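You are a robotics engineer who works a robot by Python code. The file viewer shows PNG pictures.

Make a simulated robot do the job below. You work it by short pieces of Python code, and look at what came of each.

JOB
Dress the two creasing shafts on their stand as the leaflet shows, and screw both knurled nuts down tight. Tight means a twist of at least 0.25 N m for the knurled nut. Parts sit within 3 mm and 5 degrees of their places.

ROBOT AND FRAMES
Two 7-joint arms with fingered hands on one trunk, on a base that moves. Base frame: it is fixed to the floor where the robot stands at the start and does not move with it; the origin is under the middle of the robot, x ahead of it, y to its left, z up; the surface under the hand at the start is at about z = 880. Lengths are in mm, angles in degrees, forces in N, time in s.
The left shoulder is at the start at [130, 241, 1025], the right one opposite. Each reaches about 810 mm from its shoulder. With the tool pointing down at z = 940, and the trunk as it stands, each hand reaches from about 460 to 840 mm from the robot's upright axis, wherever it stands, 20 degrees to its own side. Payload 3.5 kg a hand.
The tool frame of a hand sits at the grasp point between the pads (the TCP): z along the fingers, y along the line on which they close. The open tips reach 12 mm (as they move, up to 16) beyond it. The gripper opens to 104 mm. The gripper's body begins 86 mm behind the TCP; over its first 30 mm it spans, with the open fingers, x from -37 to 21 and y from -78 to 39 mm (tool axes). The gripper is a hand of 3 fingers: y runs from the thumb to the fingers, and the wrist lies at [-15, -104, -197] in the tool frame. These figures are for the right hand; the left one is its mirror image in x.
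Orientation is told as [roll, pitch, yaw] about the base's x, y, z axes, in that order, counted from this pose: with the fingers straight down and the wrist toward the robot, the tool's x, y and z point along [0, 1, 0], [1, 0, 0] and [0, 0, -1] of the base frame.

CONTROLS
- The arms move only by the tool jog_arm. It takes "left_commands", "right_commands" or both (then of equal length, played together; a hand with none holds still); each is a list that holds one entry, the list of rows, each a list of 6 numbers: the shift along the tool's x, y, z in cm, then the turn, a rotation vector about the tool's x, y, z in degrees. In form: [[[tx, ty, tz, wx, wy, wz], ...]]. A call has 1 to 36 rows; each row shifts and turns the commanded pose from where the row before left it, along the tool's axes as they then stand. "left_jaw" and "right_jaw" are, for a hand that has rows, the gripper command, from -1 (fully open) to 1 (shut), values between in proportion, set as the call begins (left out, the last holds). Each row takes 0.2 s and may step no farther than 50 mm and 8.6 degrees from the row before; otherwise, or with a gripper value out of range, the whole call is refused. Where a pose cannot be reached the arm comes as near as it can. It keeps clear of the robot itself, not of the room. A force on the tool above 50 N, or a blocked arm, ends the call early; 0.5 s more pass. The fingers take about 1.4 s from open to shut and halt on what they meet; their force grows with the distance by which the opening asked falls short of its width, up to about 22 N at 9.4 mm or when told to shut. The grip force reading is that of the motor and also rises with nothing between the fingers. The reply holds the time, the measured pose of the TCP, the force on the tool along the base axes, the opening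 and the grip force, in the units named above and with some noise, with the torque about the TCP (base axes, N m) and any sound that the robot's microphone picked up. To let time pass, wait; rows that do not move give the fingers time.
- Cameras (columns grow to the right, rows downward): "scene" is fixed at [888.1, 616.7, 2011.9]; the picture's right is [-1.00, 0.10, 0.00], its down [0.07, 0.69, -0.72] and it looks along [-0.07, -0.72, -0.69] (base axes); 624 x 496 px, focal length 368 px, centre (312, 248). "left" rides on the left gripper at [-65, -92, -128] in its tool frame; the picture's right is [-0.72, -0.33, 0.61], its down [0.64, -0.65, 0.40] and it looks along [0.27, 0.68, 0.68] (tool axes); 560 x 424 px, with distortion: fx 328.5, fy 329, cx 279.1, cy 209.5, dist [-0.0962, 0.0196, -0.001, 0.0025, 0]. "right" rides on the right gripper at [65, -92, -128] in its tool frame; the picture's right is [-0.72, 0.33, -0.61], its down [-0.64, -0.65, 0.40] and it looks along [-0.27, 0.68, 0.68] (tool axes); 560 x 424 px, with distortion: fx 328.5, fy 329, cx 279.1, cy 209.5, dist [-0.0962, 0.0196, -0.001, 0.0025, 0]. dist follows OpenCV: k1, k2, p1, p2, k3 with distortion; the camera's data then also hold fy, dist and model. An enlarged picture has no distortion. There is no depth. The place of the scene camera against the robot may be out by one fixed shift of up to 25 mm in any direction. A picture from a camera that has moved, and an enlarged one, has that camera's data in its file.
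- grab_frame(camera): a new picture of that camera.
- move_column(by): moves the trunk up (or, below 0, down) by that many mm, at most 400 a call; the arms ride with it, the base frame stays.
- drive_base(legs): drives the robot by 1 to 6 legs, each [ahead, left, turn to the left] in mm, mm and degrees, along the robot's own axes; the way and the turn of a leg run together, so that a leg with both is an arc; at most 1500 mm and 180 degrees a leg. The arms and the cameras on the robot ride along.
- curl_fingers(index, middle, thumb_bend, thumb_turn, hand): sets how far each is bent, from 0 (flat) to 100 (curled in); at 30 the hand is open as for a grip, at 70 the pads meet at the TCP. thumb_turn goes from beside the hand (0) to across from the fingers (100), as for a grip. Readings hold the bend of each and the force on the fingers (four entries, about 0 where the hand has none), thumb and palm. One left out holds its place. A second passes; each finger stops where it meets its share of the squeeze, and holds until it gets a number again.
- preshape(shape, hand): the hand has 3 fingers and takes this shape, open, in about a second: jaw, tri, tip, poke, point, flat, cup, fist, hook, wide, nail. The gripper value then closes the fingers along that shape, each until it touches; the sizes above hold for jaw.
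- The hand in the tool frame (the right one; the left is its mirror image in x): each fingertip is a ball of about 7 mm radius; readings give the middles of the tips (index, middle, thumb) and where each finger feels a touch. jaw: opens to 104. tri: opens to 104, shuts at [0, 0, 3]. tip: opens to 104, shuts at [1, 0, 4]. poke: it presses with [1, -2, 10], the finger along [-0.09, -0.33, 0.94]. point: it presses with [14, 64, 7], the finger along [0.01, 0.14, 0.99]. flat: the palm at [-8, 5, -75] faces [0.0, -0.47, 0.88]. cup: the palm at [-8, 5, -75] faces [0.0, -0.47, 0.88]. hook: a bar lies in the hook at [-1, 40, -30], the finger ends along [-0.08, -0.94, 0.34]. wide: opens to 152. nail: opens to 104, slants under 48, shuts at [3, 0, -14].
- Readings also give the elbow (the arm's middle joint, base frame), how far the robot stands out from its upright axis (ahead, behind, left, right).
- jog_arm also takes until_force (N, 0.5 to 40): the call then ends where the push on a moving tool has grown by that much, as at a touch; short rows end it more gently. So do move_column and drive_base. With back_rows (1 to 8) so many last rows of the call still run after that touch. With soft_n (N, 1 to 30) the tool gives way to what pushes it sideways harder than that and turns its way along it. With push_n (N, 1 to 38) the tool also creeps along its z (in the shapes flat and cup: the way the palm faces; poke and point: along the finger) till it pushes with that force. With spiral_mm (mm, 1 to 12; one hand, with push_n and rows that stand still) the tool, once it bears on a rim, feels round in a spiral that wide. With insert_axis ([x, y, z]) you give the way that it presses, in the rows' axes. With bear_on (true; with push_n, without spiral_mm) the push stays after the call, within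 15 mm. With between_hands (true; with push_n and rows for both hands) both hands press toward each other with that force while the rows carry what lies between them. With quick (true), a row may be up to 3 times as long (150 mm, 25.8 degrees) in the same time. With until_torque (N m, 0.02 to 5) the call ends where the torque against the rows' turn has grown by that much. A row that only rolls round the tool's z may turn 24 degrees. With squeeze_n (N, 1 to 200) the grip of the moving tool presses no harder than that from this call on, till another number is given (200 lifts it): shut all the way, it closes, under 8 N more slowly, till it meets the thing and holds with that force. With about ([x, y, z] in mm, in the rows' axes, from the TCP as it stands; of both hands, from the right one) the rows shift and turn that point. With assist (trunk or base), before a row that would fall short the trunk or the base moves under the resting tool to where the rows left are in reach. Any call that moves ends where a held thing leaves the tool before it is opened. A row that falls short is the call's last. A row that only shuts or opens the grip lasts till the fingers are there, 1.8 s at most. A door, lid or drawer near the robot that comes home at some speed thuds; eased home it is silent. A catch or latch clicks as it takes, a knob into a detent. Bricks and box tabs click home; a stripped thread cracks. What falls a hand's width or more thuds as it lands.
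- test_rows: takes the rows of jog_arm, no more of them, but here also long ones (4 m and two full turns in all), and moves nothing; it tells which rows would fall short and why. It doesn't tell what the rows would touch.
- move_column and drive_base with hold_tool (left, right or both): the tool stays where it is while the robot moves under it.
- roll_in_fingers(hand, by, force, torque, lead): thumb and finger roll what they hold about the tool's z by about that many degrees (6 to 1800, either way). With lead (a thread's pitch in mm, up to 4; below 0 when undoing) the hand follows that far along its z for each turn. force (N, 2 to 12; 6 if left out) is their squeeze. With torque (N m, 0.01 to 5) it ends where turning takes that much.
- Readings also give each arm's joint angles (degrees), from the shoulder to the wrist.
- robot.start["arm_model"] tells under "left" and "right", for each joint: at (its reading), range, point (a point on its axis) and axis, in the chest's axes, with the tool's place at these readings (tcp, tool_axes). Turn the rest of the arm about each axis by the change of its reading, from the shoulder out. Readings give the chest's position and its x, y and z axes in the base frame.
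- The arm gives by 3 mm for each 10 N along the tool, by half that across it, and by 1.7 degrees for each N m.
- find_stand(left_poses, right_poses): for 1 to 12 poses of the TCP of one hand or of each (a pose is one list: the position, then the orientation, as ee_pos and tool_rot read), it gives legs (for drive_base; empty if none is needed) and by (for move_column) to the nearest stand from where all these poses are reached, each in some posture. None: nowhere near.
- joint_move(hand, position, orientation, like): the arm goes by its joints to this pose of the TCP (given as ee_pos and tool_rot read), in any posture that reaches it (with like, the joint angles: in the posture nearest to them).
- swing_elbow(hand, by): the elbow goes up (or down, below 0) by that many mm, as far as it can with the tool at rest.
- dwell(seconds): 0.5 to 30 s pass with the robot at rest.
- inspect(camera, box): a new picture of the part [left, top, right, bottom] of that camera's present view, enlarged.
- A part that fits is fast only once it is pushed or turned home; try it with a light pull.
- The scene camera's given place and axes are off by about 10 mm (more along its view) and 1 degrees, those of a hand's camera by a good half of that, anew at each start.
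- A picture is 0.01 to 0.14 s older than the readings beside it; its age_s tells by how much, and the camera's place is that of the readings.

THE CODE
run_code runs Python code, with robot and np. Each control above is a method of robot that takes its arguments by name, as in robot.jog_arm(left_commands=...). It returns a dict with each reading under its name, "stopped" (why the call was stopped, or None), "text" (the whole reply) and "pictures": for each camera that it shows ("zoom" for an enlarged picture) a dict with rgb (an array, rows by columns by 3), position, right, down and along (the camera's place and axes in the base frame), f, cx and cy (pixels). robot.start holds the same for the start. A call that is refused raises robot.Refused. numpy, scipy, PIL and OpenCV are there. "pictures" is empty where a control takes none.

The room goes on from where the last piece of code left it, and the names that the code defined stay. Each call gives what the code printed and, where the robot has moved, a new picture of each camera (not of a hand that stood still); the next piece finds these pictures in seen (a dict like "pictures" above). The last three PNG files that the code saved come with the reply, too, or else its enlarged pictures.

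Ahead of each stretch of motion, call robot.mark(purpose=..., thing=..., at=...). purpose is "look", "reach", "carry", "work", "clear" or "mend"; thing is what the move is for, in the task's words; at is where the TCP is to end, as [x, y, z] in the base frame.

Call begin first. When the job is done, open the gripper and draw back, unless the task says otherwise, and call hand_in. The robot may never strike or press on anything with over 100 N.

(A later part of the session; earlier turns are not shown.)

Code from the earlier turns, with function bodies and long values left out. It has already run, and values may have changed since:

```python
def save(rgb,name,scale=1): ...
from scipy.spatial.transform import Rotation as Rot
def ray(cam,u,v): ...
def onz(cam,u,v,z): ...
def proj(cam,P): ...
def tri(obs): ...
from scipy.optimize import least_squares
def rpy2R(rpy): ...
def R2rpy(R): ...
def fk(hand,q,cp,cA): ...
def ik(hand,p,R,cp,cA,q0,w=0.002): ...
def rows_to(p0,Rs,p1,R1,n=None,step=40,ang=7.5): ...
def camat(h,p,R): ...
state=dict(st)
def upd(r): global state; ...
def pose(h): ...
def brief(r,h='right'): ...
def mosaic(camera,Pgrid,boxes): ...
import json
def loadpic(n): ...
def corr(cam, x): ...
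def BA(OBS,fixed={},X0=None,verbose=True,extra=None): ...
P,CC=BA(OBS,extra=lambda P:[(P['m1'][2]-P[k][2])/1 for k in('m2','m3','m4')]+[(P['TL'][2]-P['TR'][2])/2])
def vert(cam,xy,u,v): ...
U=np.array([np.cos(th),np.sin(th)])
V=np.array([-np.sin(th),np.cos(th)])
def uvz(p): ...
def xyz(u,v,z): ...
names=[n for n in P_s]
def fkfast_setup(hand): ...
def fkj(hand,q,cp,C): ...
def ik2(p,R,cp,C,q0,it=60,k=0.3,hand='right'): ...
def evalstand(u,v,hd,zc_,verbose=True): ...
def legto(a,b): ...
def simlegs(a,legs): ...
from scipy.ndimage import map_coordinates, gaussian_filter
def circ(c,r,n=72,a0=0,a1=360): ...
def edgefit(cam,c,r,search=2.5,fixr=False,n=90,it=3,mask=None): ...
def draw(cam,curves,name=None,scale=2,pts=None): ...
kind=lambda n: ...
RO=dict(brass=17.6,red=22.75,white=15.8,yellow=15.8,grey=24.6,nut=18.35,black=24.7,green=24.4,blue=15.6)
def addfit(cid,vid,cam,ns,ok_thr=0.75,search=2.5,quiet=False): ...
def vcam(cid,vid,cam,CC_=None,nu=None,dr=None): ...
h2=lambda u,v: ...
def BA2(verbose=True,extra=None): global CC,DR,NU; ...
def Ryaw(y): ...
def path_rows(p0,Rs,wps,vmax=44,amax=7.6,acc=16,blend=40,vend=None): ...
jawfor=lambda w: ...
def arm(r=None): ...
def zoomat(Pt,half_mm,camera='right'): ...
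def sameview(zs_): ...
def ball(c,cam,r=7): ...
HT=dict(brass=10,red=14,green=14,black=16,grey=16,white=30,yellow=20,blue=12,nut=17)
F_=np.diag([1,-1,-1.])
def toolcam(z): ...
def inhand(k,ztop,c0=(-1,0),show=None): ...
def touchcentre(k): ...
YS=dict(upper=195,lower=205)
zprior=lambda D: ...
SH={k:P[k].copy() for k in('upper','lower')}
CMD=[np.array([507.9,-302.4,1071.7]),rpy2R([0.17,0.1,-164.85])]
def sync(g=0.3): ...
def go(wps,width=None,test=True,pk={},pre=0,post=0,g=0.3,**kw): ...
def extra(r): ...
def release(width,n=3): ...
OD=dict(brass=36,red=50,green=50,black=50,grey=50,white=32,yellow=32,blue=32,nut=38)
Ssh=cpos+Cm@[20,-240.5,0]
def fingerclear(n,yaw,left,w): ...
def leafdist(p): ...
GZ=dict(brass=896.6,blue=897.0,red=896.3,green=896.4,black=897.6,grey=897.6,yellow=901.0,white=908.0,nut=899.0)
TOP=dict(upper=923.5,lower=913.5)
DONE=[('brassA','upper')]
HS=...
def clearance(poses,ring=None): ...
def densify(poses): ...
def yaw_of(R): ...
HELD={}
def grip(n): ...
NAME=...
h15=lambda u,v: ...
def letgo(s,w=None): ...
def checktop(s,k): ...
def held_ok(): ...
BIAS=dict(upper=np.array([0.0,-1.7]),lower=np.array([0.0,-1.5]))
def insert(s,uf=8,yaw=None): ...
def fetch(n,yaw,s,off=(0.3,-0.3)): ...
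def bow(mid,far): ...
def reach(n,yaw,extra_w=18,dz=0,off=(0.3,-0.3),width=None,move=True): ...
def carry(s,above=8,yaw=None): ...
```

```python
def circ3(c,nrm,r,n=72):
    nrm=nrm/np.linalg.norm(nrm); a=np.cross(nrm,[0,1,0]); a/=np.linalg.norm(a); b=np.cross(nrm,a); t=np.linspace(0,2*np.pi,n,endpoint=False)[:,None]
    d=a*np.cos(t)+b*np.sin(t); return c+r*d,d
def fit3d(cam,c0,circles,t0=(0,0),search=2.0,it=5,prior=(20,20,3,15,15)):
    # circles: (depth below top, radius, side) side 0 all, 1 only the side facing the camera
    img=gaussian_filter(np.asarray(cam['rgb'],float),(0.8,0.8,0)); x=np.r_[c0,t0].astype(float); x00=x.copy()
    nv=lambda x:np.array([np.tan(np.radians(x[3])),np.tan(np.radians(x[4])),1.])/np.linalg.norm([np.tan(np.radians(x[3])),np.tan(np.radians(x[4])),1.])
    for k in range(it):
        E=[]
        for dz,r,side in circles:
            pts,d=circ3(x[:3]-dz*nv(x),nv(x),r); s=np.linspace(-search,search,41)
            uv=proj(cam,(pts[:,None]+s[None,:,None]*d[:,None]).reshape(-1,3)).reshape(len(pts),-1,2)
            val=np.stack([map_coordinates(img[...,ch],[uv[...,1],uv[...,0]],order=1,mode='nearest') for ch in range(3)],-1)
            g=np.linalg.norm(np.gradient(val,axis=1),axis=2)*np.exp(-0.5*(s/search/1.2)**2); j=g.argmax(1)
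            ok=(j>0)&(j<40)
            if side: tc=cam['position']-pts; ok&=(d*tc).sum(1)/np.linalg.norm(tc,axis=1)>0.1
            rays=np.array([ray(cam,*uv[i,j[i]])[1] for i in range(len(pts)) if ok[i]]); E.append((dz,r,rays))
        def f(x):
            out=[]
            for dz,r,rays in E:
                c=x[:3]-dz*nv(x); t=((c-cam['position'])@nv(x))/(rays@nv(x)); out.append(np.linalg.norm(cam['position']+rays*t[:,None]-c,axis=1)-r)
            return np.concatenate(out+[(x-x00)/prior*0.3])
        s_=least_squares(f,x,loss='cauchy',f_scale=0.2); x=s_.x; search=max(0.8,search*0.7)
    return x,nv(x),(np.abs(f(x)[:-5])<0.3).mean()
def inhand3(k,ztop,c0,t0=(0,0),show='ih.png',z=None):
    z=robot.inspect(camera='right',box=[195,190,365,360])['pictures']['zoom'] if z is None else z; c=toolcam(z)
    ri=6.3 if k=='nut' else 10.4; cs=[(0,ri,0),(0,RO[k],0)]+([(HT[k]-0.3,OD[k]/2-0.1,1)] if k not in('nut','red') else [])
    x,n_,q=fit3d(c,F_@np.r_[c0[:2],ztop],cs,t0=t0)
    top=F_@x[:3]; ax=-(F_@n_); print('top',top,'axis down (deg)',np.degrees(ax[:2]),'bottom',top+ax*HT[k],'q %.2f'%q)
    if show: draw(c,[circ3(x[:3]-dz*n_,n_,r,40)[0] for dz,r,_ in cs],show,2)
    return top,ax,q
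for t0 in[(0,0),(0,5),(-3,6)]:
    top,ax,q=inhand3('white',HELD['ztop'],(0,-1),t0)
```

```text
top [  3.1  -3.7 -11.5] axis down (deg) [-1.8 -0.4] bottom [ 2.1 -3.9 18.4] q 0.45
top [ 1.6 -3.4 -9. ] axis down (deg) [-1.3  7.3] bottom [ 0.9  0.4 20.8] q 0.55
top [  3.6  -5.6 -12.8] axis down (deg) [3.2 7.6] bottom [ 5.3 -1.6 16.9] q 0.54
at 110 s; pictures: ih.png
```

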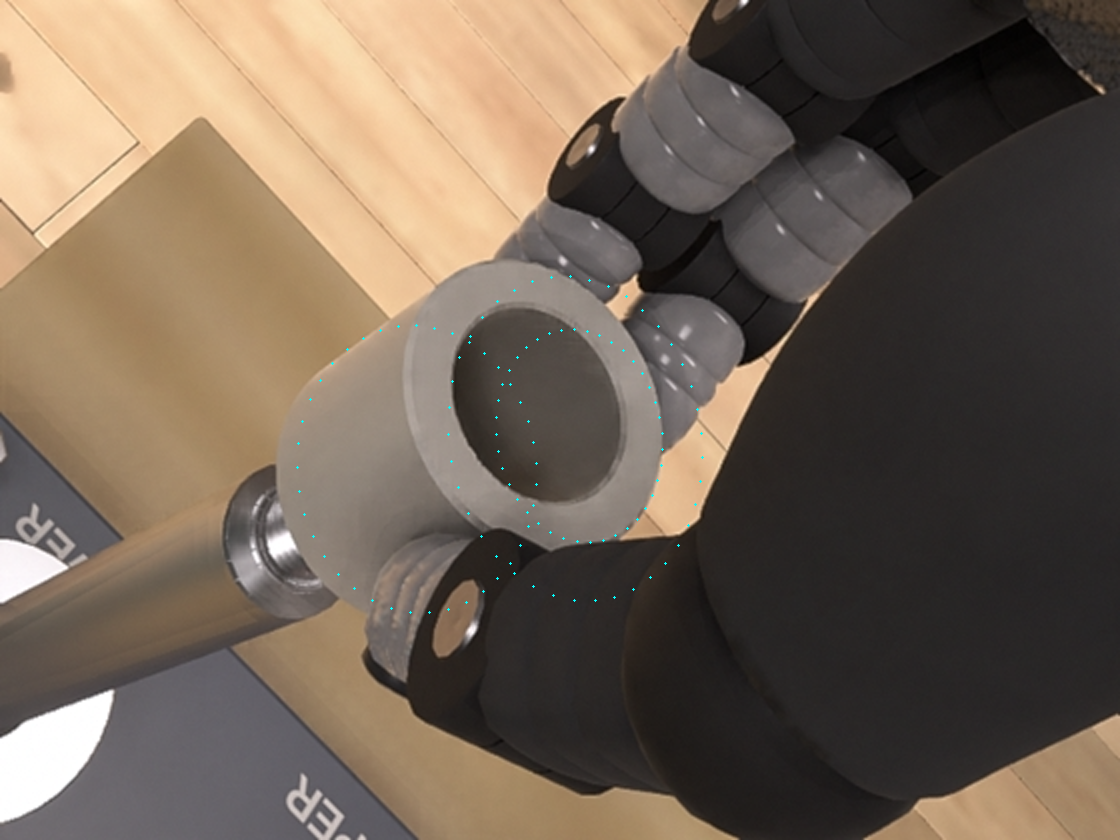

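```python
z=robot.inspect(camera='right',box=[195,190,365,360])['pictures']['zoom']; c=toolcam(z)
c0=F_@onz(c,*h2(538,403),6.3); print(c0)
for t0 in[(0,5),(3,3),(0,0)]:
    top,ax,q=inhand3('white',HELD['ztop'],c0,t0,z=z)
```

```text
[ 6.2 -1.4 -6.3]
top [ 6.2 -1.3 -6.2] axis down (deg) [-4.4  0.2] bottom [ 3.9 -1.1 23.7] q 0.88
top [ 6.3 -1.3 -6.3] axis down (deg) [-4.4  0.2] bottom [ 3.9 -1.2 23.6] q 0.89
top [ 6.3 -1.3 -6.3] axis down (deg) [-4.4  0.2] bottom [ 3.9 -1.2 23.6] q 0.89
at 110 s; pictures: ih.png
```

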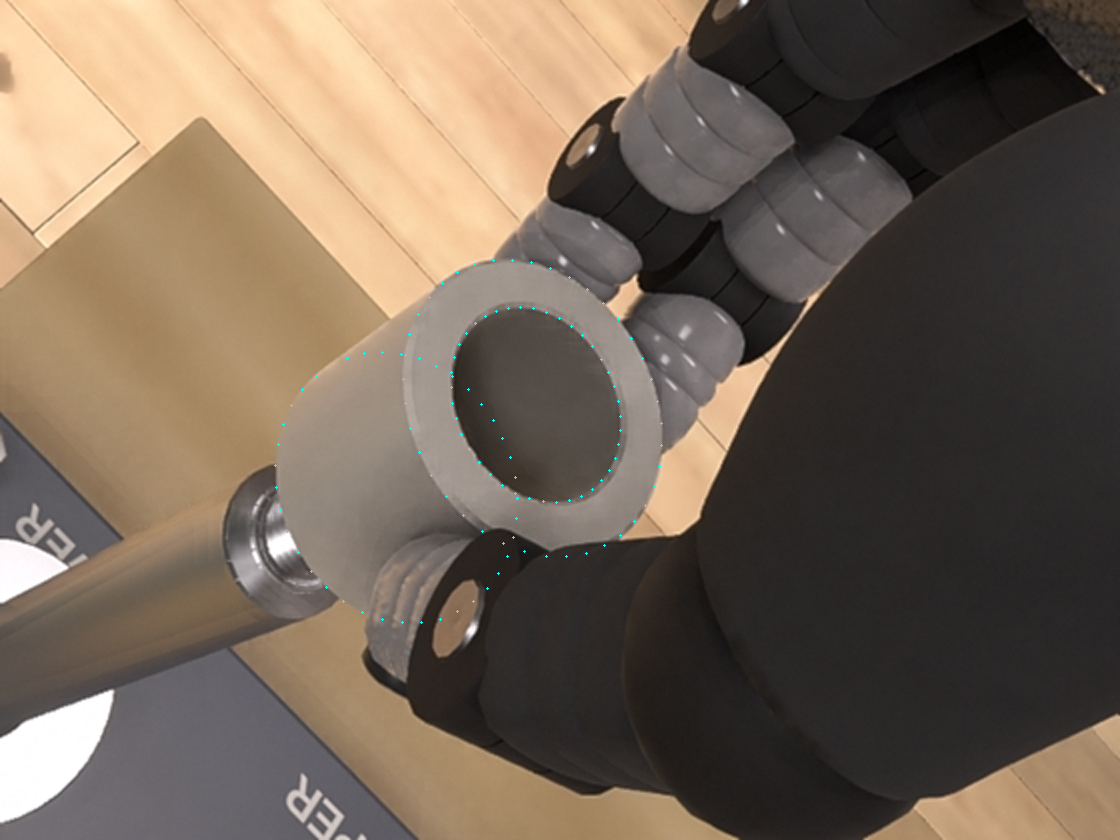

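```python
def Rfor(yaw,ax):
    v=np.cross(ax,[0,0,1.]); ang=np.arcsin(np.linalg.norm(v))
    return Ryaw(yaw)@Rot.from_rotvec(v/(np.linalg.norm(v)+1e-12)*ang).as_matrix()
def insert(s,uf=8,yaw=None,zmin=1001.0):
    k=HELD['k']; yaw=YS[s] if yaw is None else yaw; ax=HELD.get('ax',np.array([0,0,1.])); R=Rfor(yaw,ax)
    b=R@(HELD['ih']+ax*(HELD['zbot']-HELD['ztop'])); zb=-b[2]
    c=SH[s]-b+np.r_[BIAS[s],0]
    zseat=TOP[s]+zb; zend=max(zmin,zseat-1.5); zgoal=max(zmin+.5,zseat)
    for att in range(3):
        z1=min(CMD[0][2]-min(4,(CMD[0][2]-zend)/2),SH[s][2]+zb+2)
        r=go([(np.r_[c[:2],z1],R,2),(np.r_[c[:2],zend],R)],pk=dict(acc=4,vmax=5,amax=2.0,vend=1.5 if zseat>zmin else 3),until_force=uf,g=0.1); 
        pm,Rm=pose('right'); F=np.array(r['right_ft_force']); extra(r) if not r['stopped'] else None
        print('z above seat %.1f'%(pm[2]-zseat),'ring-shaft',(pm+Rm@R.T@b-SH[s])[:2],r['right_finger forces'],r.get('right_touch'))
        if pm[2]<zgoal+(4 if r['stopped'] else 6): return True
        if pm[2]-zb>SH[s][2]-4 or F[2]>9 or not held_ok(): return False
        c[:2]+=np.clip(F[:2]*0.35,-2,2); zend-=1.5
    return False
HELD['ih']=top; HELD['ax']=ax
print(Rfor(205,ax)@ax)
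if insert('lower',zmin=1003): letgo('lower',w=56)
```

```text
[-0.  0. -1.]
t 115.2 stopped None | pos [530.5, -397.2, 1003.9] rot [4.2, 0.2, -155.0] F [2.3, -2.4, 0.5] T [-0.01, 0.02, 0.01] w 20.9 grip 11.0
z above seat 41.2 ring-shaft [-0.9 -2.6] [8.1, 1.6, 0.0, 0.0, 10.5, 0.1] [[4.7, 13.8, 4.1], [-5.9, 8.7, 3.3], [0.9, -16.7, 3.2]]
t 116.8 stopped None | pos [529.4, -395.7, 1002.4] rot [4.2, 0.2, -155.1] F [0.7, 0.9, 0.2] T [-0.02, 0.0, -0.02] w 54.8 grip 0.1
top ring seen [0.6 1.3 0. ] q 0.63
at 117 s; pictures: scene, right, top.png
```

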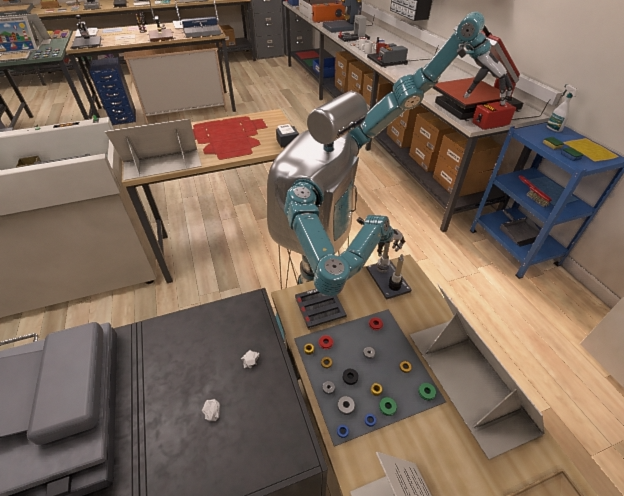

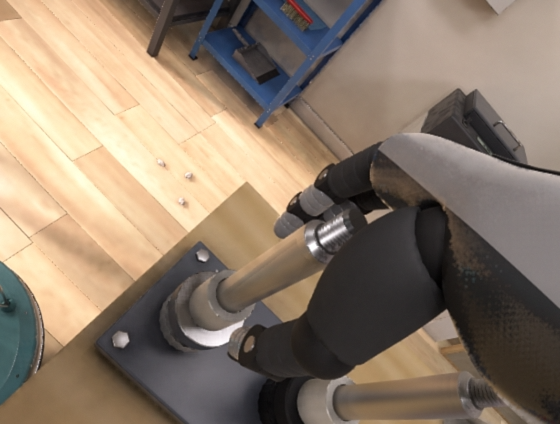

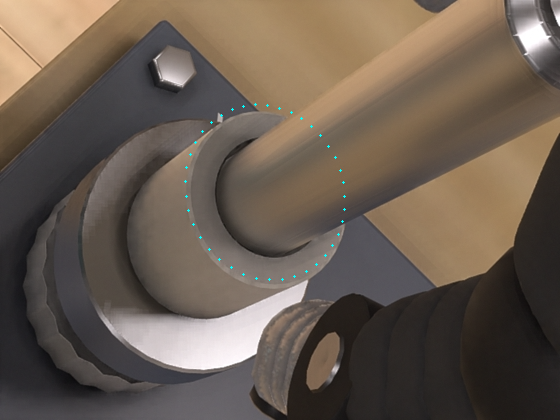

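```python
PB=np.array([-1.6,0.6,0])
for n in names:
    if n not in [d[0] for d in DONE]: P[n]=P[n]+PB
def clearance(poses,ring=None):
    best=(999,)
    for p,R in poses:
        sp=[(p+R@np.array(c,float),r_) for c,r_ in HS]
        for s in SH:
            if np.linalg.norm((p-SH[s])[:2])<10: continue
            ss=sp+([(p+R@np.array([ring[0]*np.cos(a),ring[0]*np.sin(a),ring[1]]),0) for a in np.arange(0,6.3,.5)]+[(p+R@[0,0,ring[1]],0)] if ring else [])
            for c,r_ in ss:
                d=np.hypot(max(0,np.linalg.norm((c-SH[s])[:2])-(25 if c[2]-r_<TOP[s] else 10)),max(0,c[2]-SH[s][2]))-r_
                if d<best[0]: best=(round(float(d),1),s,p.round())
        for c,r_ in sp:
            d=leafdist(c)-r_
            if d<best[0]: best=(round(float(d),1),'leaflet',p.round())
    return best
def inhand(k,ztop,c0=None,show='ih.png'):
    z=robot.inspect(camera='right',box=[195,190,365,360])['pictures']['zoom']; c=toolcam(z); ri=6.3 if k=='nut' else 10.4; best=None
    for x0 in(-5,-2,1,4,7):
        for y0 in(-3,0,3):
            a,_,_,f1=edgefit(c,F_@np.r_[x0,y0,ztop],ri,search=2.5,fixr=True,it=3,n=60)
            if f1>0.5:
                b,_,_,f2=edgefit(c,a,RO[k],search=1.2,fixr=True,it=1,n=60); sc_=f1+0.5*f2-0.1*np.linalg.norm(a-b)
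                if best is None or sc_>best[0]: best=(sc_,a,f1)
    if best is None: return np.r_[0,0,ztop],0,z
    cs=[(0,ri,0),(0,RO[k],0)]
    x,n_,q=fit3d(c,best[1],cs,search=1.2,it=4,prior=(20,20,0.3,10,10))
    top=F_@x[:3]; ax=-(F_@n_); print('in hand flat',F_@best[1],'q %.2f'%best[2],'| 3d',top,'tilt',np.degrees(ax[:2]),'q %.2f'%q)
    if show: draw(c,[circ3(x[:3]-dz*n_,n_,r,40)[0] for dz,r,_ in cs],show,1)
    HELD['ax']=ax if np.degrees(np.linalg.norm(ax[:2]))>2.5 and q>0.7 else np.array([0,0,1.])
    return F_@best[1],best[2],z
def fetch(n,yaw,s,off=(-2.0,-0.3)):
    t,q=reach(n,yaw,off=off)
    if np.linalg.norm(t[:2]-off)>4.5 or t[0]>1.5: print('OFF'); return False
    grip(n)
    if not held_ok(): print('NOT HELD'); return False
    carry(s); 
    return held_ok() and np.linalg.norm(HELD['ih']-HELD['ih0'])<2 and HELD['q']>0.7
print(fetch('redA',172,'upper'))
```

```text
clearance (23.8, 'lower', array([ 534., -385., 1098.]))
t 120.3 stopped None | pos [616.8, -143.1, 897.3] rot [0.0, 0.4, 172.2] F [-0.2, -0.6, 0.3] T [0.0, -0.01, 0.03] w 65.8 grip 0.0
q [67.5, 84.9, -93.3, 121.4, 48.9, -31.9, 33.8] elbow [972.0, -119.1, 1220.7] tips [[5.5, 41.1, 3.9], [-10.9, 41.3, 3.6], [0.2, -42.2, 3.2]] ff [0.0, 0.1, 0.0, 0.0, 0.0, 0.1] chest [762.5, -621.3, 1249.7]
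seen [-0.3  1.9  0. ] q 0.86 in tool [-3.9  0.9 -1.3]
t 122.1 stopped None | pos [616.6, -143.1, 897.7] rot [0.0, 0.5, 172.1] F [0.0, 0.8, 0.1] T [0.02, 0.0, -0.01] w 42.7 grip 13.1
[7.2, 5.0, 0.0, 0.1, 12.2, 0.0] [[5.8, 28.0, 4.0], [-10.5, 27.5, 5.3], [-0.2, -29.4, 2.8]] [[5.0, 23.3, 3.9], [-9.9, 22.5, 3.4], [-0.9, -24.5, 2.4]]
in hand flat [ 0.2  0.3 -0.9] q 0.93 | 3d [ 1.  -0.8 -2.3] tilt [0.3 0.7] q 0.89
clearance (29.5, 'upper', array([ 516., -294., 1113.]))
t 125.1 stopped None | pos [509.6, -303.9, 1093.0] rot [-0.1, 0.2, -165.0] F [0.7, 0.1, -1.0] T [-0.01, -0.01, 0.03] w 41.8 grip 13.9
[7.1, 4.9, 0.0, 0.0, 12.1, 0.0] [[5.3, 23.8, 3.7], [-11.2, 23.1, 4.2], [-1.6, -25.5, 3.2]] [832.8, -99.8, 1247.1]
in hand flat [-0.  -0.1 -0.9] q 0.90 | 3d [ 0.3 -0.4 -1.3] tilt [1.1 1. ] q 0.82
ring - shaft [-0.3 -1.   9.5]
True
at 125 s; pictures: scene, right, ih.png
```

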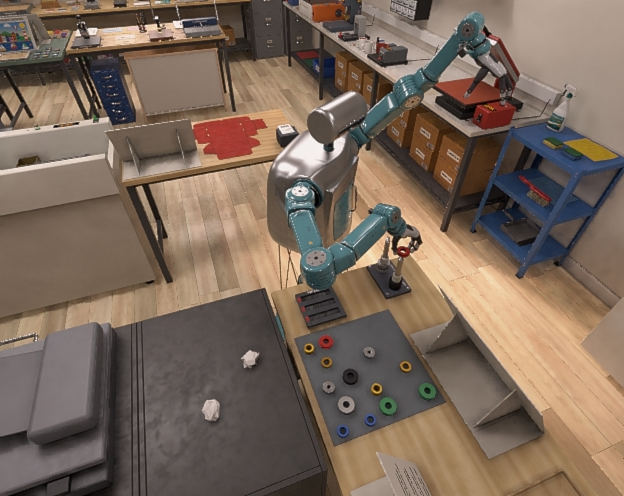

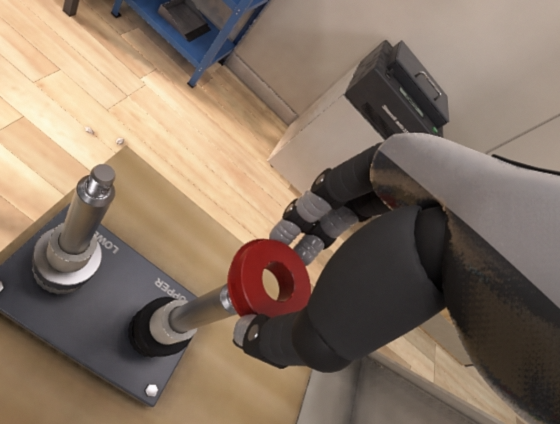

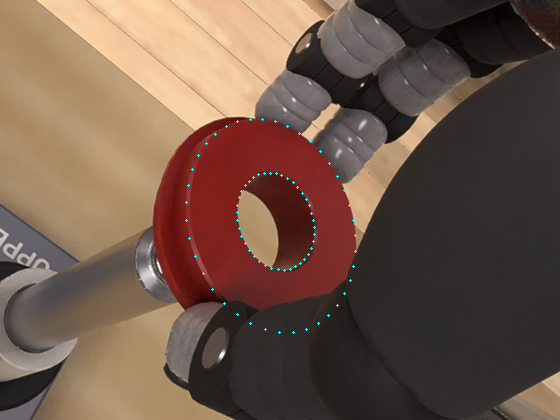

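```python
if insert('upper'):
    letgo('upper'); 
    print(fetch('greenA',140,'lower'))
```

```text
t 129.4 stopped None | pos [510.8, -303.6, 1002.3] rot [-0.1, 0.2, -165.0] F [-2.1, -1.1, 0.1] T [0.0, 0.0, 0.04] w 41.7 grip 13.5
z above seat 19.8 ring-shaft [ 0.9 -0.7] [8.0, 5.1, 0.0, 0.1, 11.3, 0.1] [[5.3, 23.9, 4.4], [-9.8, 23.8, 4.2], [0.6, -25.2, 2.8]]
t 130.7 stopped None | pos [511.9, -302.5, 1000.6] rot [-0.1, 0.2, -165.0] F [-0.1, 1.3, -0.1] T [-0.01, 0.0, 0.02] w 70.1 grip 0.0
top ring seen [ 1.2 -1.   0. ] q 0.73
clearance (26.1, 'upper', array([ 518., -290., 1104.]))
t 135.2 stopped None | pos [510.1, 116.8, 897.6] rot [0.1, -0.1, 139.9] F [-0.3, 0.1, -0.1] T [0.02, 0.01, 0.01] w 70.5 grip 0.0
q [74.5, 51.6, -84.4, 46.8, 83.0, -36.4, 8.0] elbow [799.6, -113.2, 1175.1] tips [[5.6, 41.2, 4.4], [-11.1, 40.8, 5.0], [0.3, -41.7, 3.1]] ff [0.1, 0.0, 0.0, 0.0, 0.0, 0.0] chest [761.9, -621.4, 1250.8]
seen [ 0.8 -0.8  0. ] q 0.90 in tool [-2.  -2.1 -1.2]
t 137.1 stopped None | pos [510.3, 116.8, 897.3] rot [0.1, -0.1, 139.9] F [-0.5, 0.2, -0.5] T [0.01, 0.01, -0.01] w 40.6 grip 13.0
[6.9, 4.9, 0.0, 0.1, 12.2, 0.1] [[6.4, 26.8, 4.0], [-11.2, 24.0, 4.0], [0.0, -32.2, 2.7]] [[6.1, 21.3, 3.5], [-9.0, 19.6, 3.1], [1.2, -27.4, 3.1]]
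in hand flat [ 2.4 -3.4 -1.5] q 0.93 | 3d [ 3.8 -5.  -4. ] tilt [ 0.1 -0.6] q 0.84
clearance (29.8, 'lower', array([ 536., -388., 1113.]))
t 141.5 stopped None | pos [531.7, -400.2, 1092.4] rot [-0.2, 0.1, -155.2] F [-0.3, 0.0, -0.8] T [-0.01, -0.05, 0.01] w 38.6 grip 13.0
[7.5, 6.8, 0.1, 0.0, 13.0, 0.0] [[5.7, 20.9, 3.6], [-8.3, 19.2, 3.8], [1.2, -27.4, 2.9]] [776.1, -111.1, 1255.3]
in hand flat [ 3.  -3.2 -1.5] q 0.98 | 3d [ 3.9 -4.2 -3.1] tilt [-0.1 -0.1] q 0.85
ring - shaft [ 0.9 -2.4  9.3]
True
at 142 s; pictures: scene, right, top.png, ih.png
```

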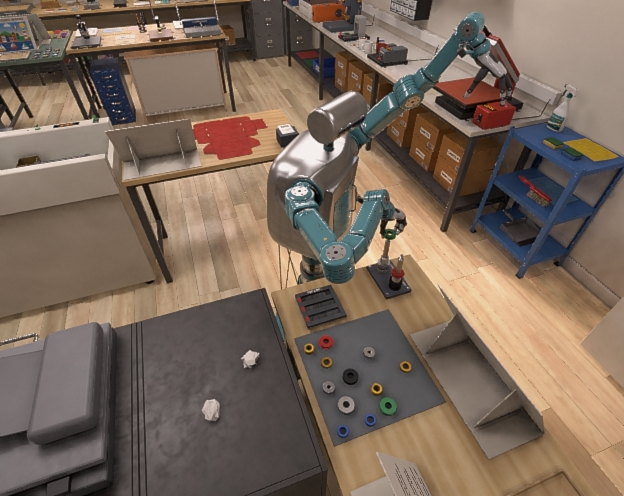

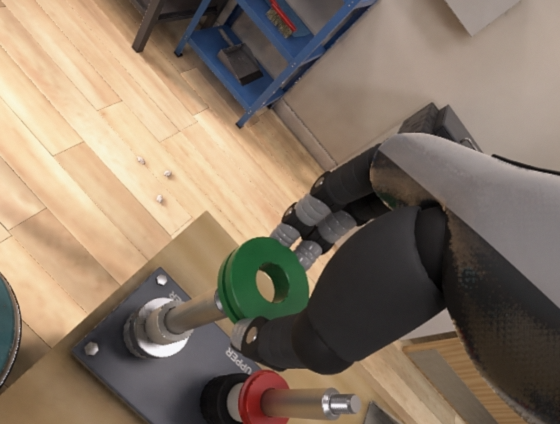

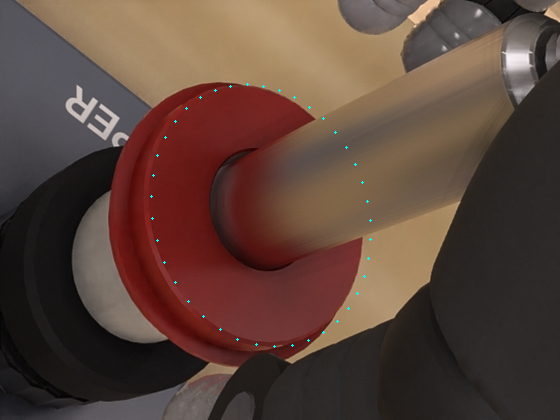

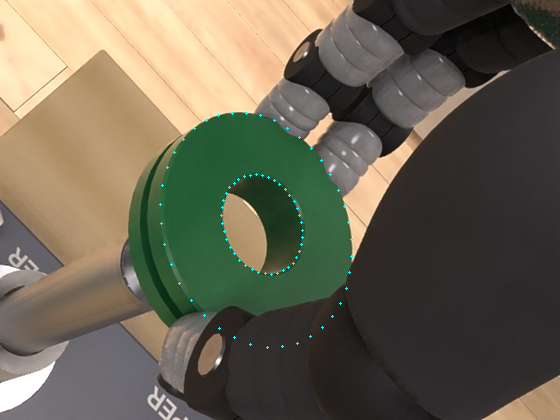

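```python
if insert('lower',zmin=1002):
    letgo('lower',w=72); 
    print(fetch('blueA',118,'upper',off=(-3.0,-0.3)))
```

```text
t 145.6 stopped None | pos [530.9, -399.7, 1000.7] rot [-0.2, 0.1, -155.2] F [1.7, -2.2, 0.6] T [-0.01, -0.01, 0.01] w 38.3 grip 12.9
z above seat 18.6 ring-shaft [ 0.1 -1.9] [7.1, 6.0, 0.1, 0.0, 13.2, 0.0] [[5.5, 21.4, 4.0], [-8.9, 19.5, 4.3], [1.0, -27.6, 3.0]]
t 147.0 stopped None | pos [530.5, -399.5, 1000.1] rot [-0.2, 0.1, -155.3] F [0.0, -0.7, -0.1] T [-0.01, 0.01, 0.02] w 73.8 grip 0.0
top ring seen [ 2.  -0.5  0. ] q 0.71
clearance (23.7, 'lower', array([ 536., -389., 1098.]))
t 148.9 stopped None | pos [577.9, -290.7, 1109.0] rot [0.4, 0.1, -175.7] F [-0.7, 0.8, 0.9] T [-0.02, 0.02, 0.02] w 50.7 grip 0.0
  >> right hand out of reach, approached as far as the arm can: row 7 (row 7: joint 4 at its end (1 is at the shoulder); short by 31.0 mm and 6.0 degrees)
q [94.4, 72.4, -73.8, 143.7, 79.4, -70.0, 40.6] elbow [899.1, -99.9, 1254.4] tips [[6.3, 32.1, 4.1], [-11.0, 31.9, 3.5], [0.2, -34.0, 3.1]] ff [0.0, 0.1, 0.0, 0.0, 0.0, 0.1] chest [762.5, -622.1, 1251.5]
Traceback (most recent call last):
  File "code46", line 35, in fetch
    t,q=reach(n,yaw,off=off)
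        ~~~~~^^^^^^^^^^^^^^^
  File "code42", line 15, in reach
    z=zoomat(P[n],32); cc=vcam('right','n',z); a,_,_,q=edgefit(cc,P[n],6.3 if k=='nut' else 10.4,search=3,fixr=True)
                          ~~~~^^^^^^^^^^^^^^^
  File "code21", line 22, in vcam
    c=corr(cam,CC_[cid]); nu=NU.get(vid) if nu is None else nu
  File "code11", line 13, in corr
    A=np.stack([cam['right'],cam['down'],cam['along']],1).astype(float)
                ~~~^^^^^^^^^
TypeError: 'NoneType' object is not subscriptable
at 149 s; pictures: scene, right, top.png
```

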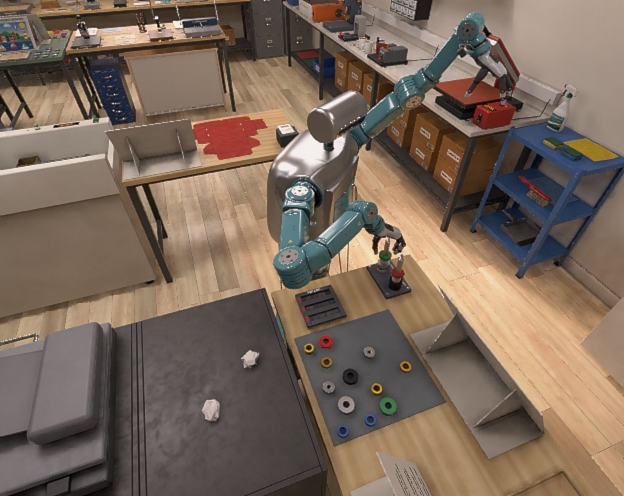

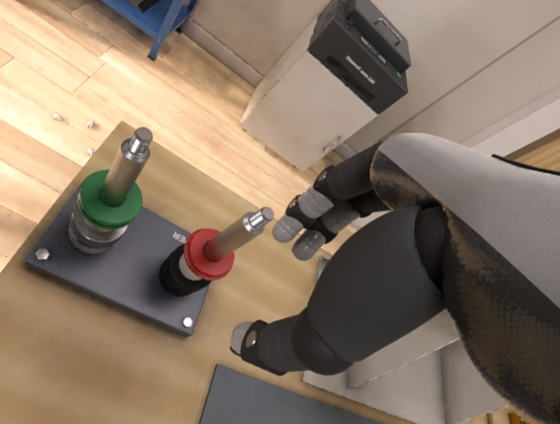

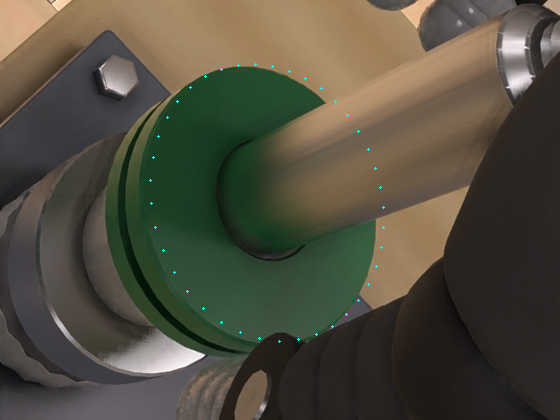

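```python
import re
def tipsat(rows):
    t=robot.test_rows(right_commands=[rows])['text']; m=re.search(r'right fingertips[^\[]*(\[\[.*?\]\])',t); return np.array(json.loads(m.group(1)))
def getcmd():
    a=tipsat([[0.]*6]); b=[tipsat([[0,0,0]+list(v)]) for v in np.eye(3)*180]
    p=np.mean([a]+b,axis=(0,1))
    A=np.stack([(tipsat([list(v)+[0,0,0]])-a).mean(0)/3000 for v in np.eye(3)[1:]*300],1); A=np.c_[np.cross(A[:,0],A[:,1]),A]
    u_,_,vt=np.linalg.svd(A); return p,u_@vt
pc,Rc=getcmd(); print(pc,R2rpy(Rc),CMD[0],R2rpy(CMD[1]),pose('right')[0])
def wristmin(poses):
    d=[np.linalg.norm(p+R@[-15,-104,-197]-Ssh) for p,R in poses]; return round(min(d)),round(max(d))
print(wristmin([(pc,Rc)]),wristmin([(np.r_[SH['lower'][:2],1110],Ryaw(205))]),wristmin([(np.r_[SH['upper'][:2],1110],Ryaw(195))]))
```

```text
Traceback (most recent call last):
  File "code49", line 10, in <module>
    pc,Rc=getcmd(); print(pc,R2rpy(Rc),CMD[0],R2rpy(CMD[1]),pose('right')[0])
          ~~~~~~^^
  File "code49", line 8, in getcmd
    A=np.stack([(tipsat([list(v)+[0,0,0]])-a).mean(0)/3000 for v in np.eye(3)[1:]*300],1); A=np.c_[np.cross(A[:,0],A[:,1]),A]
                 ~~~~~~^^^^^^^^^^^^^^^^^^^
  File "code49", line 4, in tipsat
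    t=robot.test_rows(right_commands=[rows])['text']; m=re.search(r'right fingertips[^\[]*(\[\[.*?\]\])',t); return np.array(json.loads(m.group(1)))
      ~~~~~~~~~~~~~~~^^^^^^^^^^^^^^^^^^^^^^^
Refused: 300.0 is not a number from -150 to 150
at 149 s; pictures: scene
```

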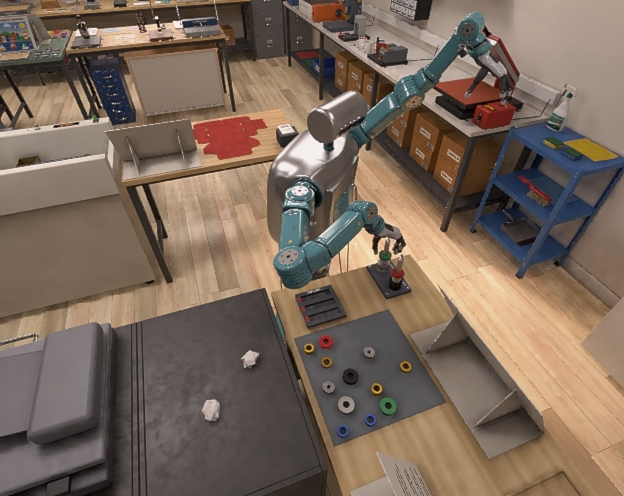

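```python
import time
def getcmd():
    a=tipsat([[0.]*6]); b=[tipsat([[0,0,0]+list(v/2)]*2) for v in np.eye(3)*180]
    p=np.mean([a]+b,axis=(0,1))
    A=np.stack([(tipsat([list(v)+[0,0,0]])-a).mean(0)/1000 for v in np.eye(3)[1:]*100],1); A=np.c_[np.cross(A[:,0],A[:,1]),A]
    u_,_,vt=np.linalg.svd(A); return p,u_@vt
t0=time.time(); pc,Rc=getcmd(); print(time.time()-t0,pc,R2rpy(Rc),CMD[0],R2rpy(CMD[1]),pose('right')[0],state['right_tool_rot'])
def wristmin(poses):
    d=[np.linalg.norm(p+R@[-15,-104,-197]-Ssh) for p,R in poses]; return round(min(d)),round(max(d))
print(wristmin([(pc,Rc)]),wristmin([(np.r_[SH['lower'][:2],1110],Ryaw(205))]),wristmin([(np.r_[SH['upper'][:2],1110],Ryaw(195))]))
```

```text
2.961888313293457 [ 578.9 -288.5 1109. ] [   0.4    0.2 -175.9] [ 577.9 -290.7 1109. ] [   0.4    0.1 -175.7] [ 577.9 -290.7 1109. ] [0.4, 0.1, -175.7]
(236, 236) (255, 255) (299, 299)
at 149 s; pictures: scene
```

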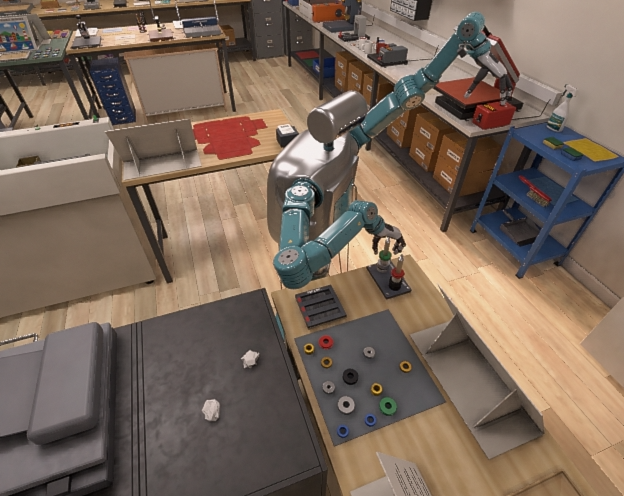

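```python
def resync(): CMD[0],CMD[1]=getcmd()
def go(wps,width=None,test=True,pk={},pre=0,post=0,g=0,**kw):
    p0,Rs=CMD[0].copy(),CMD[1].copy(); rows,poses=path_rows(p0,Rs,wps,**pk); rows=[[0.]*6]*pre+rows+[[0.]*6]*post
    if test:
        t=robot.test_rows(right_commands=[rows])['text']
        if not t.startswith('every row is in reach'): print('NOT MOVED',t); raise RuntimeError('out of reach')
    if width is not None: kw['right_jaw']=jawfor(width)
    r=upd(robot.jog_arm(right_commands=[rows],**kw)); state['right_touch']=r.get('right_touch'); brief(r)
    CMD[0],CMD[1]=poses[-1][0].copy(),poses[-1][1].copy()
    if r['stopped'] or 'push_n' in kw or 'soft_n' in kw or np.linalg.norm(pose('right')[0]-CMD[0])>4: resync(); print('resync',CMD[0],R2rpy(CMD[1]))
    if 'out of reach' in r['text']: extra(r); raise RuntimeError('fell short')
    return r
def sync(g=0): pass
def plan(mk,a,b,pk,ring=None):
    # a: end near the shafts, b: end on the mat; mk(mid,frac) gives way points
    d=(b-a)[:2]; L=np.linalg.norm(d); best=None
    for f in(0.35,0.5,0.65):
        for du in(-90,-60,-30,0,30,60):
            for fr in(0.5,0.35,0.2,0.05):
                wps=mk(a[:2]+d*f+U*du,fr); rows,poses=path_rows(CMD[0],CMD[1],wps,**pk); wm=wristmin(poses)
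                if wm[0]<250: continue
                cost=len(rows)+abs(du)*0.02+(0.5-fr)*2+max(0,262-wm[0])*0.1
                if best is not None and cost>=best[0]: continue
                c=clearance(densify(poses),ring); cost+=max(0,30-c[0])*0.15
                if c[0]>15 and (best is None or cost<best[0]): best=(cost,wps,c,wm,len(rows),(f,du,fr))
    print('plan',best[2:]); return best[1]
def reach(n,yaw,extra_w=18,dz=0,off=(-2,-0.3),width=None,rise=True):
    resync(); k=kind(n); R=Ryaw(yaw); g=np.r_[P[n][:2],GZ[k]+dz]-R@np.r_[off,0]; p=CMD[0]; y0=yaw_of(CMD[1]); pk=dict(acc=14,vend=6)
    mk=lambda mid,fr:([(np.r_[p[:2],max(1112,p[2]+25)],y0,20)] if rise else [])+[(np.r_[mid,1106],y0+(yaw-y0)*fr,110),(g+[0,0,85],yaw,55),(g,yaw)]
    if not rise: wristmin_=None
    wps=plan(mk,p,g,pk)
    robot.mark(purpose='reach',thing=NAME[k],at=[float(x) for x in g])
    r=go(wps,width=OD[k]+extra_w if width is None else width,pk=pk); extra(r); arm()
    z=zoomat(P[n],32); cc=vcam('right','n',z); a,_,_,q=edgefit(cc,P[n],6.3 if k=='nut' else 10.4,search=3.5,fixr=True,it=4)
    pm,Rm=pose('right'); t=Rm.T@(a-pm); print('seen',a-P[n],'q %.2f'%q,'in tool',t)
    return t,q
def carry(s,above=8,yaw=None):
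    k=HELD['k']; yaw=YS[s] if yaw is None else yaw; R=Ryaw(yaw); ih=HELD['ih']; p=CMD[0]; y0=yaw_of(CMD[1]); pk=dict(acc=12,vend=7)
    h=SH[s]-R@np.r_[ih[:2],0]+np.r_[BIAS[s]*0.5,HELD['zbot']+above]; zc_=max(h[2]+22,SH[s][2]+HELD['zbot']+32)
    mk=lambda mid,fr:[(p+[0,0,75],y0,35),(np.r_[mid,zc_],yaw+(y0-yaw)*fr,70),(np.r_[h[:2],zc_],yaw,18),(h,yaw)]
    wps=plan(mk,h,p,pk,ring=(OD[k]/2,HELD['zbot']))
    robot.mark(purpose='carry',thing=NAME[k]+' onto the '+s.upper()+' shaft',at=[float(h[0]),float(h[1]),float(max(1001,TOP[s]+HELD['zbot']))])
    r=go(wps,pk=pk); extra(r); print(r['right_finger forces'],r.get('right_touch'),r['right_elbow'])
    ih2,q,z=inhand(k,HELD['ztop'],ih[:2]); HELD['ih0']=ih
    if q>0.55: HELD['ih']=ih2
    HELD['q']=q
    pm,Rm=pose('right'); print('ring - shaft',(pm+Rm@np.r_[HELD['ih'][:2],HELD['zbot']]-SH[s]),'meas-cmd',pm-CMD[0])
def fetch(n,yaw,s,off=(-2.0,-0.3),**kw):
    t,q=reach(n,yaw,off=off,**kw)
    if np.linalg.norm(t[:2]-off)>4.5 or t[0]>1.0: print('OFF'); return False
    grip(n)
    if not held_ok(): print('NOT HELD'); return False
    carry(s); 
    return held_ok() and np.linalg.norm(HELD['ih']-HELD['ih0'])<2 and HELD['q']>0.7
print(fetch('blueA',120,'upper',off=(-3.0,-0.3),rise=False))
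```

```text
Traceback (most recent call last):
  File "code51", line 56, in <module>
    print(fetch('blueA',120,'upper',off=(-3.0,-0.3),rise=False))
          ~~~~~^^^^^^^^^^^^^^^^^^^^^^^^^^^^^^^^^^^^^^^^^^^^^^^^
  File "code51", line 50, in fetch
    t,q=reach(n,yaw,off=off,**kw)
        ~~~~~^^^^^^^^^^^^^^^^^^^^
  File "code51", line 32, in reach
    wps=plan(mk,p,g,pk)
  File "code51", line 27, in plan
    print('plan',best[2:]); return best[1]
                 ~~~~^^^^
TypeError: 'NoneType' object is not subscriptable
at 149 s; pictures: scene
```

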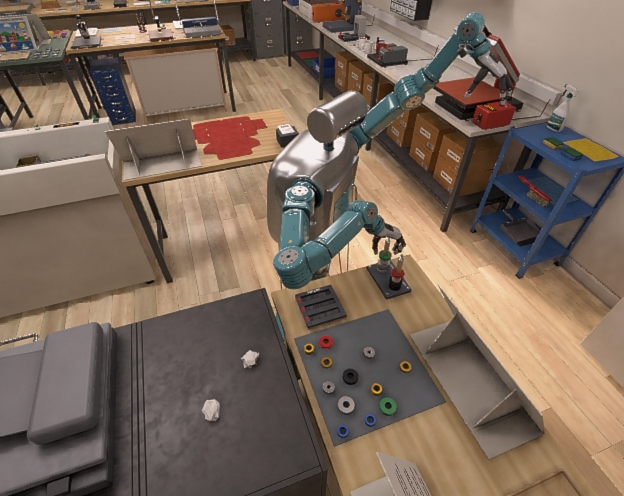

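```python
def plan(mk,a,b,pk,ring=None):
    d=(b-a)[:2]; L=np.linalg.norm(d); best=None; w0=wristmin([(CMD[0],CMD[1])])[0]
    for f in(0.35,0.5,0.65):
        for du in(-90,-60,-30,0,30,60):
            for fr in(0.5,0.35,0.2,0.05):
                wps=mk(a[:2]+d*f+U*du,fr); rows,poses=path_rows(CMD[0],CMD[1],wps,**pk); wm=wristmin(poses)
                if wm[0]<min(250,w0+2): continue
                cost=len(rows)+abs(du)*0.02+(0.5-fr)*2+max(0,262-wm[0])*0.1
                if best is not None and cost>=best[0]: continue
                c=clearance(densify(poses),ring); cost+=max(0,30-c[0])*0.15
                if c[0]>15 and (best is None or cost<best[0]): best=(cost,wps,c,wm,len(rows),(f,du,fr))
    print('plan',best[2:]); return best[1]
print(fetch('blueA',120,'upper',off=(-3.0,-0.3),rise=False))
```

```text
plan ((40.1, 'upper', array([ 582., -275., 1109.])), (239, 536), 18, (0.5, 0, 0.5))
t 152.8 stopped None | pos [702.4, 186.7, 897.8] rot [-0.1, -0.1, 120.3] F [-0.2, -0.5, -0.3] T [0.02, 0.0, 0.01] w 50.7 grip 0.1
q [71.8, 74.4, -91.2, 57.8, 83.7, -30.6, 21.6] elbow [917.4, -108.1, 1206.9] tips [[6.3, 32.1, 4.1], [-11.0, 31.9, 3.5], [-0.5, -33.0, 2.7]] ff [0.1, 0.0, 0.0, 0.0, 0.1, 0.1] chest [762.6, -619.8, 1249.2]
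seen [-0.1 -0.7  0. ] q 0.91 in tool [-1.2 -2.2  1.1]
t 154.5 stopped None | pos [702.8, 186.9, 898.0] rot [-0.1, -0.1, 120.3] F [-0.1, -1.4, -1.2] T [-0.03, 0.0, 0.0] w 24.9 grip 9.7
[5.9, 2.7, 0.1, 0.0, 8.5, 0.1] [[6.2, 19.5, 3.5], [-11.2, 17.8, 4.0], [0.0, -20.8, 3.2]] [[5.2, 14.6, 4.1], [-9.0, 13.6, 3.8], [1.3, -16.6, 2.4]]
in hand flat [ 1.3 -0.5  1.3] q 0.95 | 3d [ 3.3 -3.3 -2.7] tilt [ 0.1 -1.9] q 0.79
plan ((30.0, 'upper', array([ 514., -290., 1114.])), (297, 533), 19, (0.65, 0, 0.5))
t 158.7 stopped None | pos [507.7, -303.5, 1092.1] rot [0.0, 0.0, -165.3] F [-1.2, 0.9, 0.2] T [0.01, -0.04, -0.01] w 24.6 grip 10.4
[6.6, 3.1, 0.0, 0.0, 9.5, 0.0] [[5.9, 13.8, 4.0], [-9.3, 13.3, 3.2], [0.0, -16.0, 3.1]] [831.6, -100.3, 1251.8]
in hand flat [ 1.2 -0.7  1.3] q 0.95 | 3d [ 1.9 -1.6 -0. ] tilt [-1.7 -1.3] q 0.81
ring - shaft [-1.3 -1.7  8.3] meas-cmd [-1.5 -0.8  0.3]
True
at 159 s; pictures: scene, right, ih.png
```

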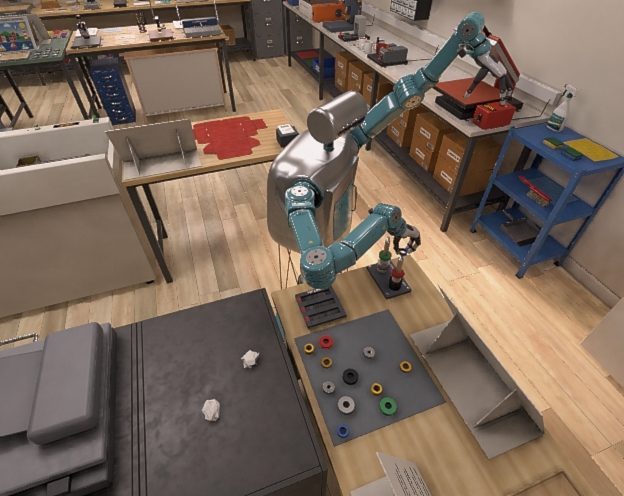

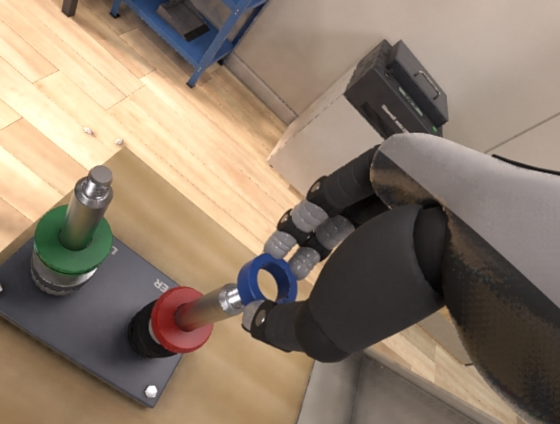

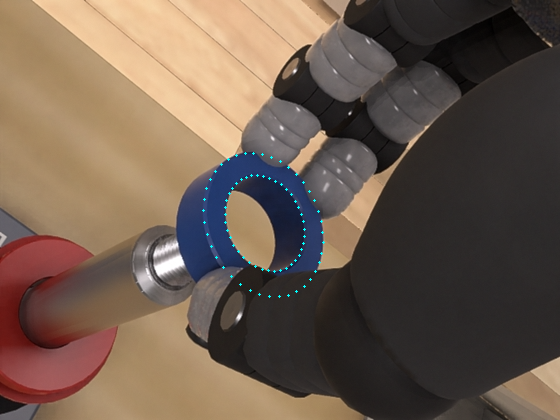

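```python
BIAS=dict(upper=np.array([0.0,-1.6]),lower=np.array([0.5,-1.7]))
_inhand=inhand
def inhand(k,ztop,c0=None,show='ih.png'):
    out=_inhand(k,ztop,c0,show)
    if np.degrees(np.linalg.norm(HELD['ax'][:2]))<3.8: HELD['ax']=np.array([0,0,1.])
    return out
HELD['ax']=np.array([0,0,1.])
if insert('upper'):
    letgo('upper'); 
    print(fetch('blueB',127,'lower',off=(-3.0,-0.3)))
```

```text
t 163.0 stopped None | pos [510.1, -304.4, 1001.5] rot [0.0, -0.1, -165.3] F [-0.5, 0.1, -0.9] T [0.01, 0.01, 0.0] w 24.7 grip 10.4
z above seat 4.7 ring-shaft [ 1.1 -2.6] [6.5, 2.8, 0.0, 0.1, 8.7, 0.1] [[5.7, 14.7, 3.8], [-9.1, 13.7, 3.3], [0.9, -16.2, 2.7]]
t 164.6 stopped None | pos [510.3, -304.4, 1001.3] rot [0.0, -0.1, -165.3] F [0.6, 0.6, -0.5] T [-0.01, 0.02, 0.0] w 47.4 grip 0.0
top ring seen [ 1.2 -0.6  0. ] q 0.66
plan ((22.5, 'upper', array([ 515., -292., 1098.])), (290, 558), 22, (0.35, 0, 0.5))
t 169.4 stopped None | pos [787.5, 207.9, 896.2] rot [0.0, -0.2, 127.0] F [0.0, 0.7, -0.2] T [-0.04, 0.02, 0.01] w 47.5 grip 0.1
q [69.4, 77.7, -96.2, 45.0, 127.0, -29.0, -26.4] elbow [937.0, -110.9, 1205.1] tips [[6.1, 32.4, 4.0], [-11.0, 31.8, 3.7], [-0.1, -32.8, 3.2]] ff [0.0, 0.0, 0.0, 0.0, 0.3, 0.1] chest [762.7, -621.8, 1250.8]
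seen [-1.5 -1.4  0. ] q 0.92 in tool [-0.4  0.  -0.5]
t 170.3 stopped None | pos [787.7, 207.7, 896.6] rot [0.0, -0.1, 127.0] F [0.0, -1.1, 1.9] T [-0.01, -0.04, -0.02] w 29.1 grip 0.0
[0.2, 0.0, 0.0, 0.0, 1.6, 0.0] [[6.6, 21.7, 4.7], [-11.1, 21.3, 3.5], [0.3, -24.0, 3.8]] [None, None, [3.9, -28.1, 12.8]]
in hand flat [-0.3 -0.3 -0.1] q 0.95 | 3d [ 0.3 -0.8 -0.9] tilt [-0.8  0.3] q 0.83
NOT HELD
False
at 170 s; pictures: scene, right, top.png, ih.png
```

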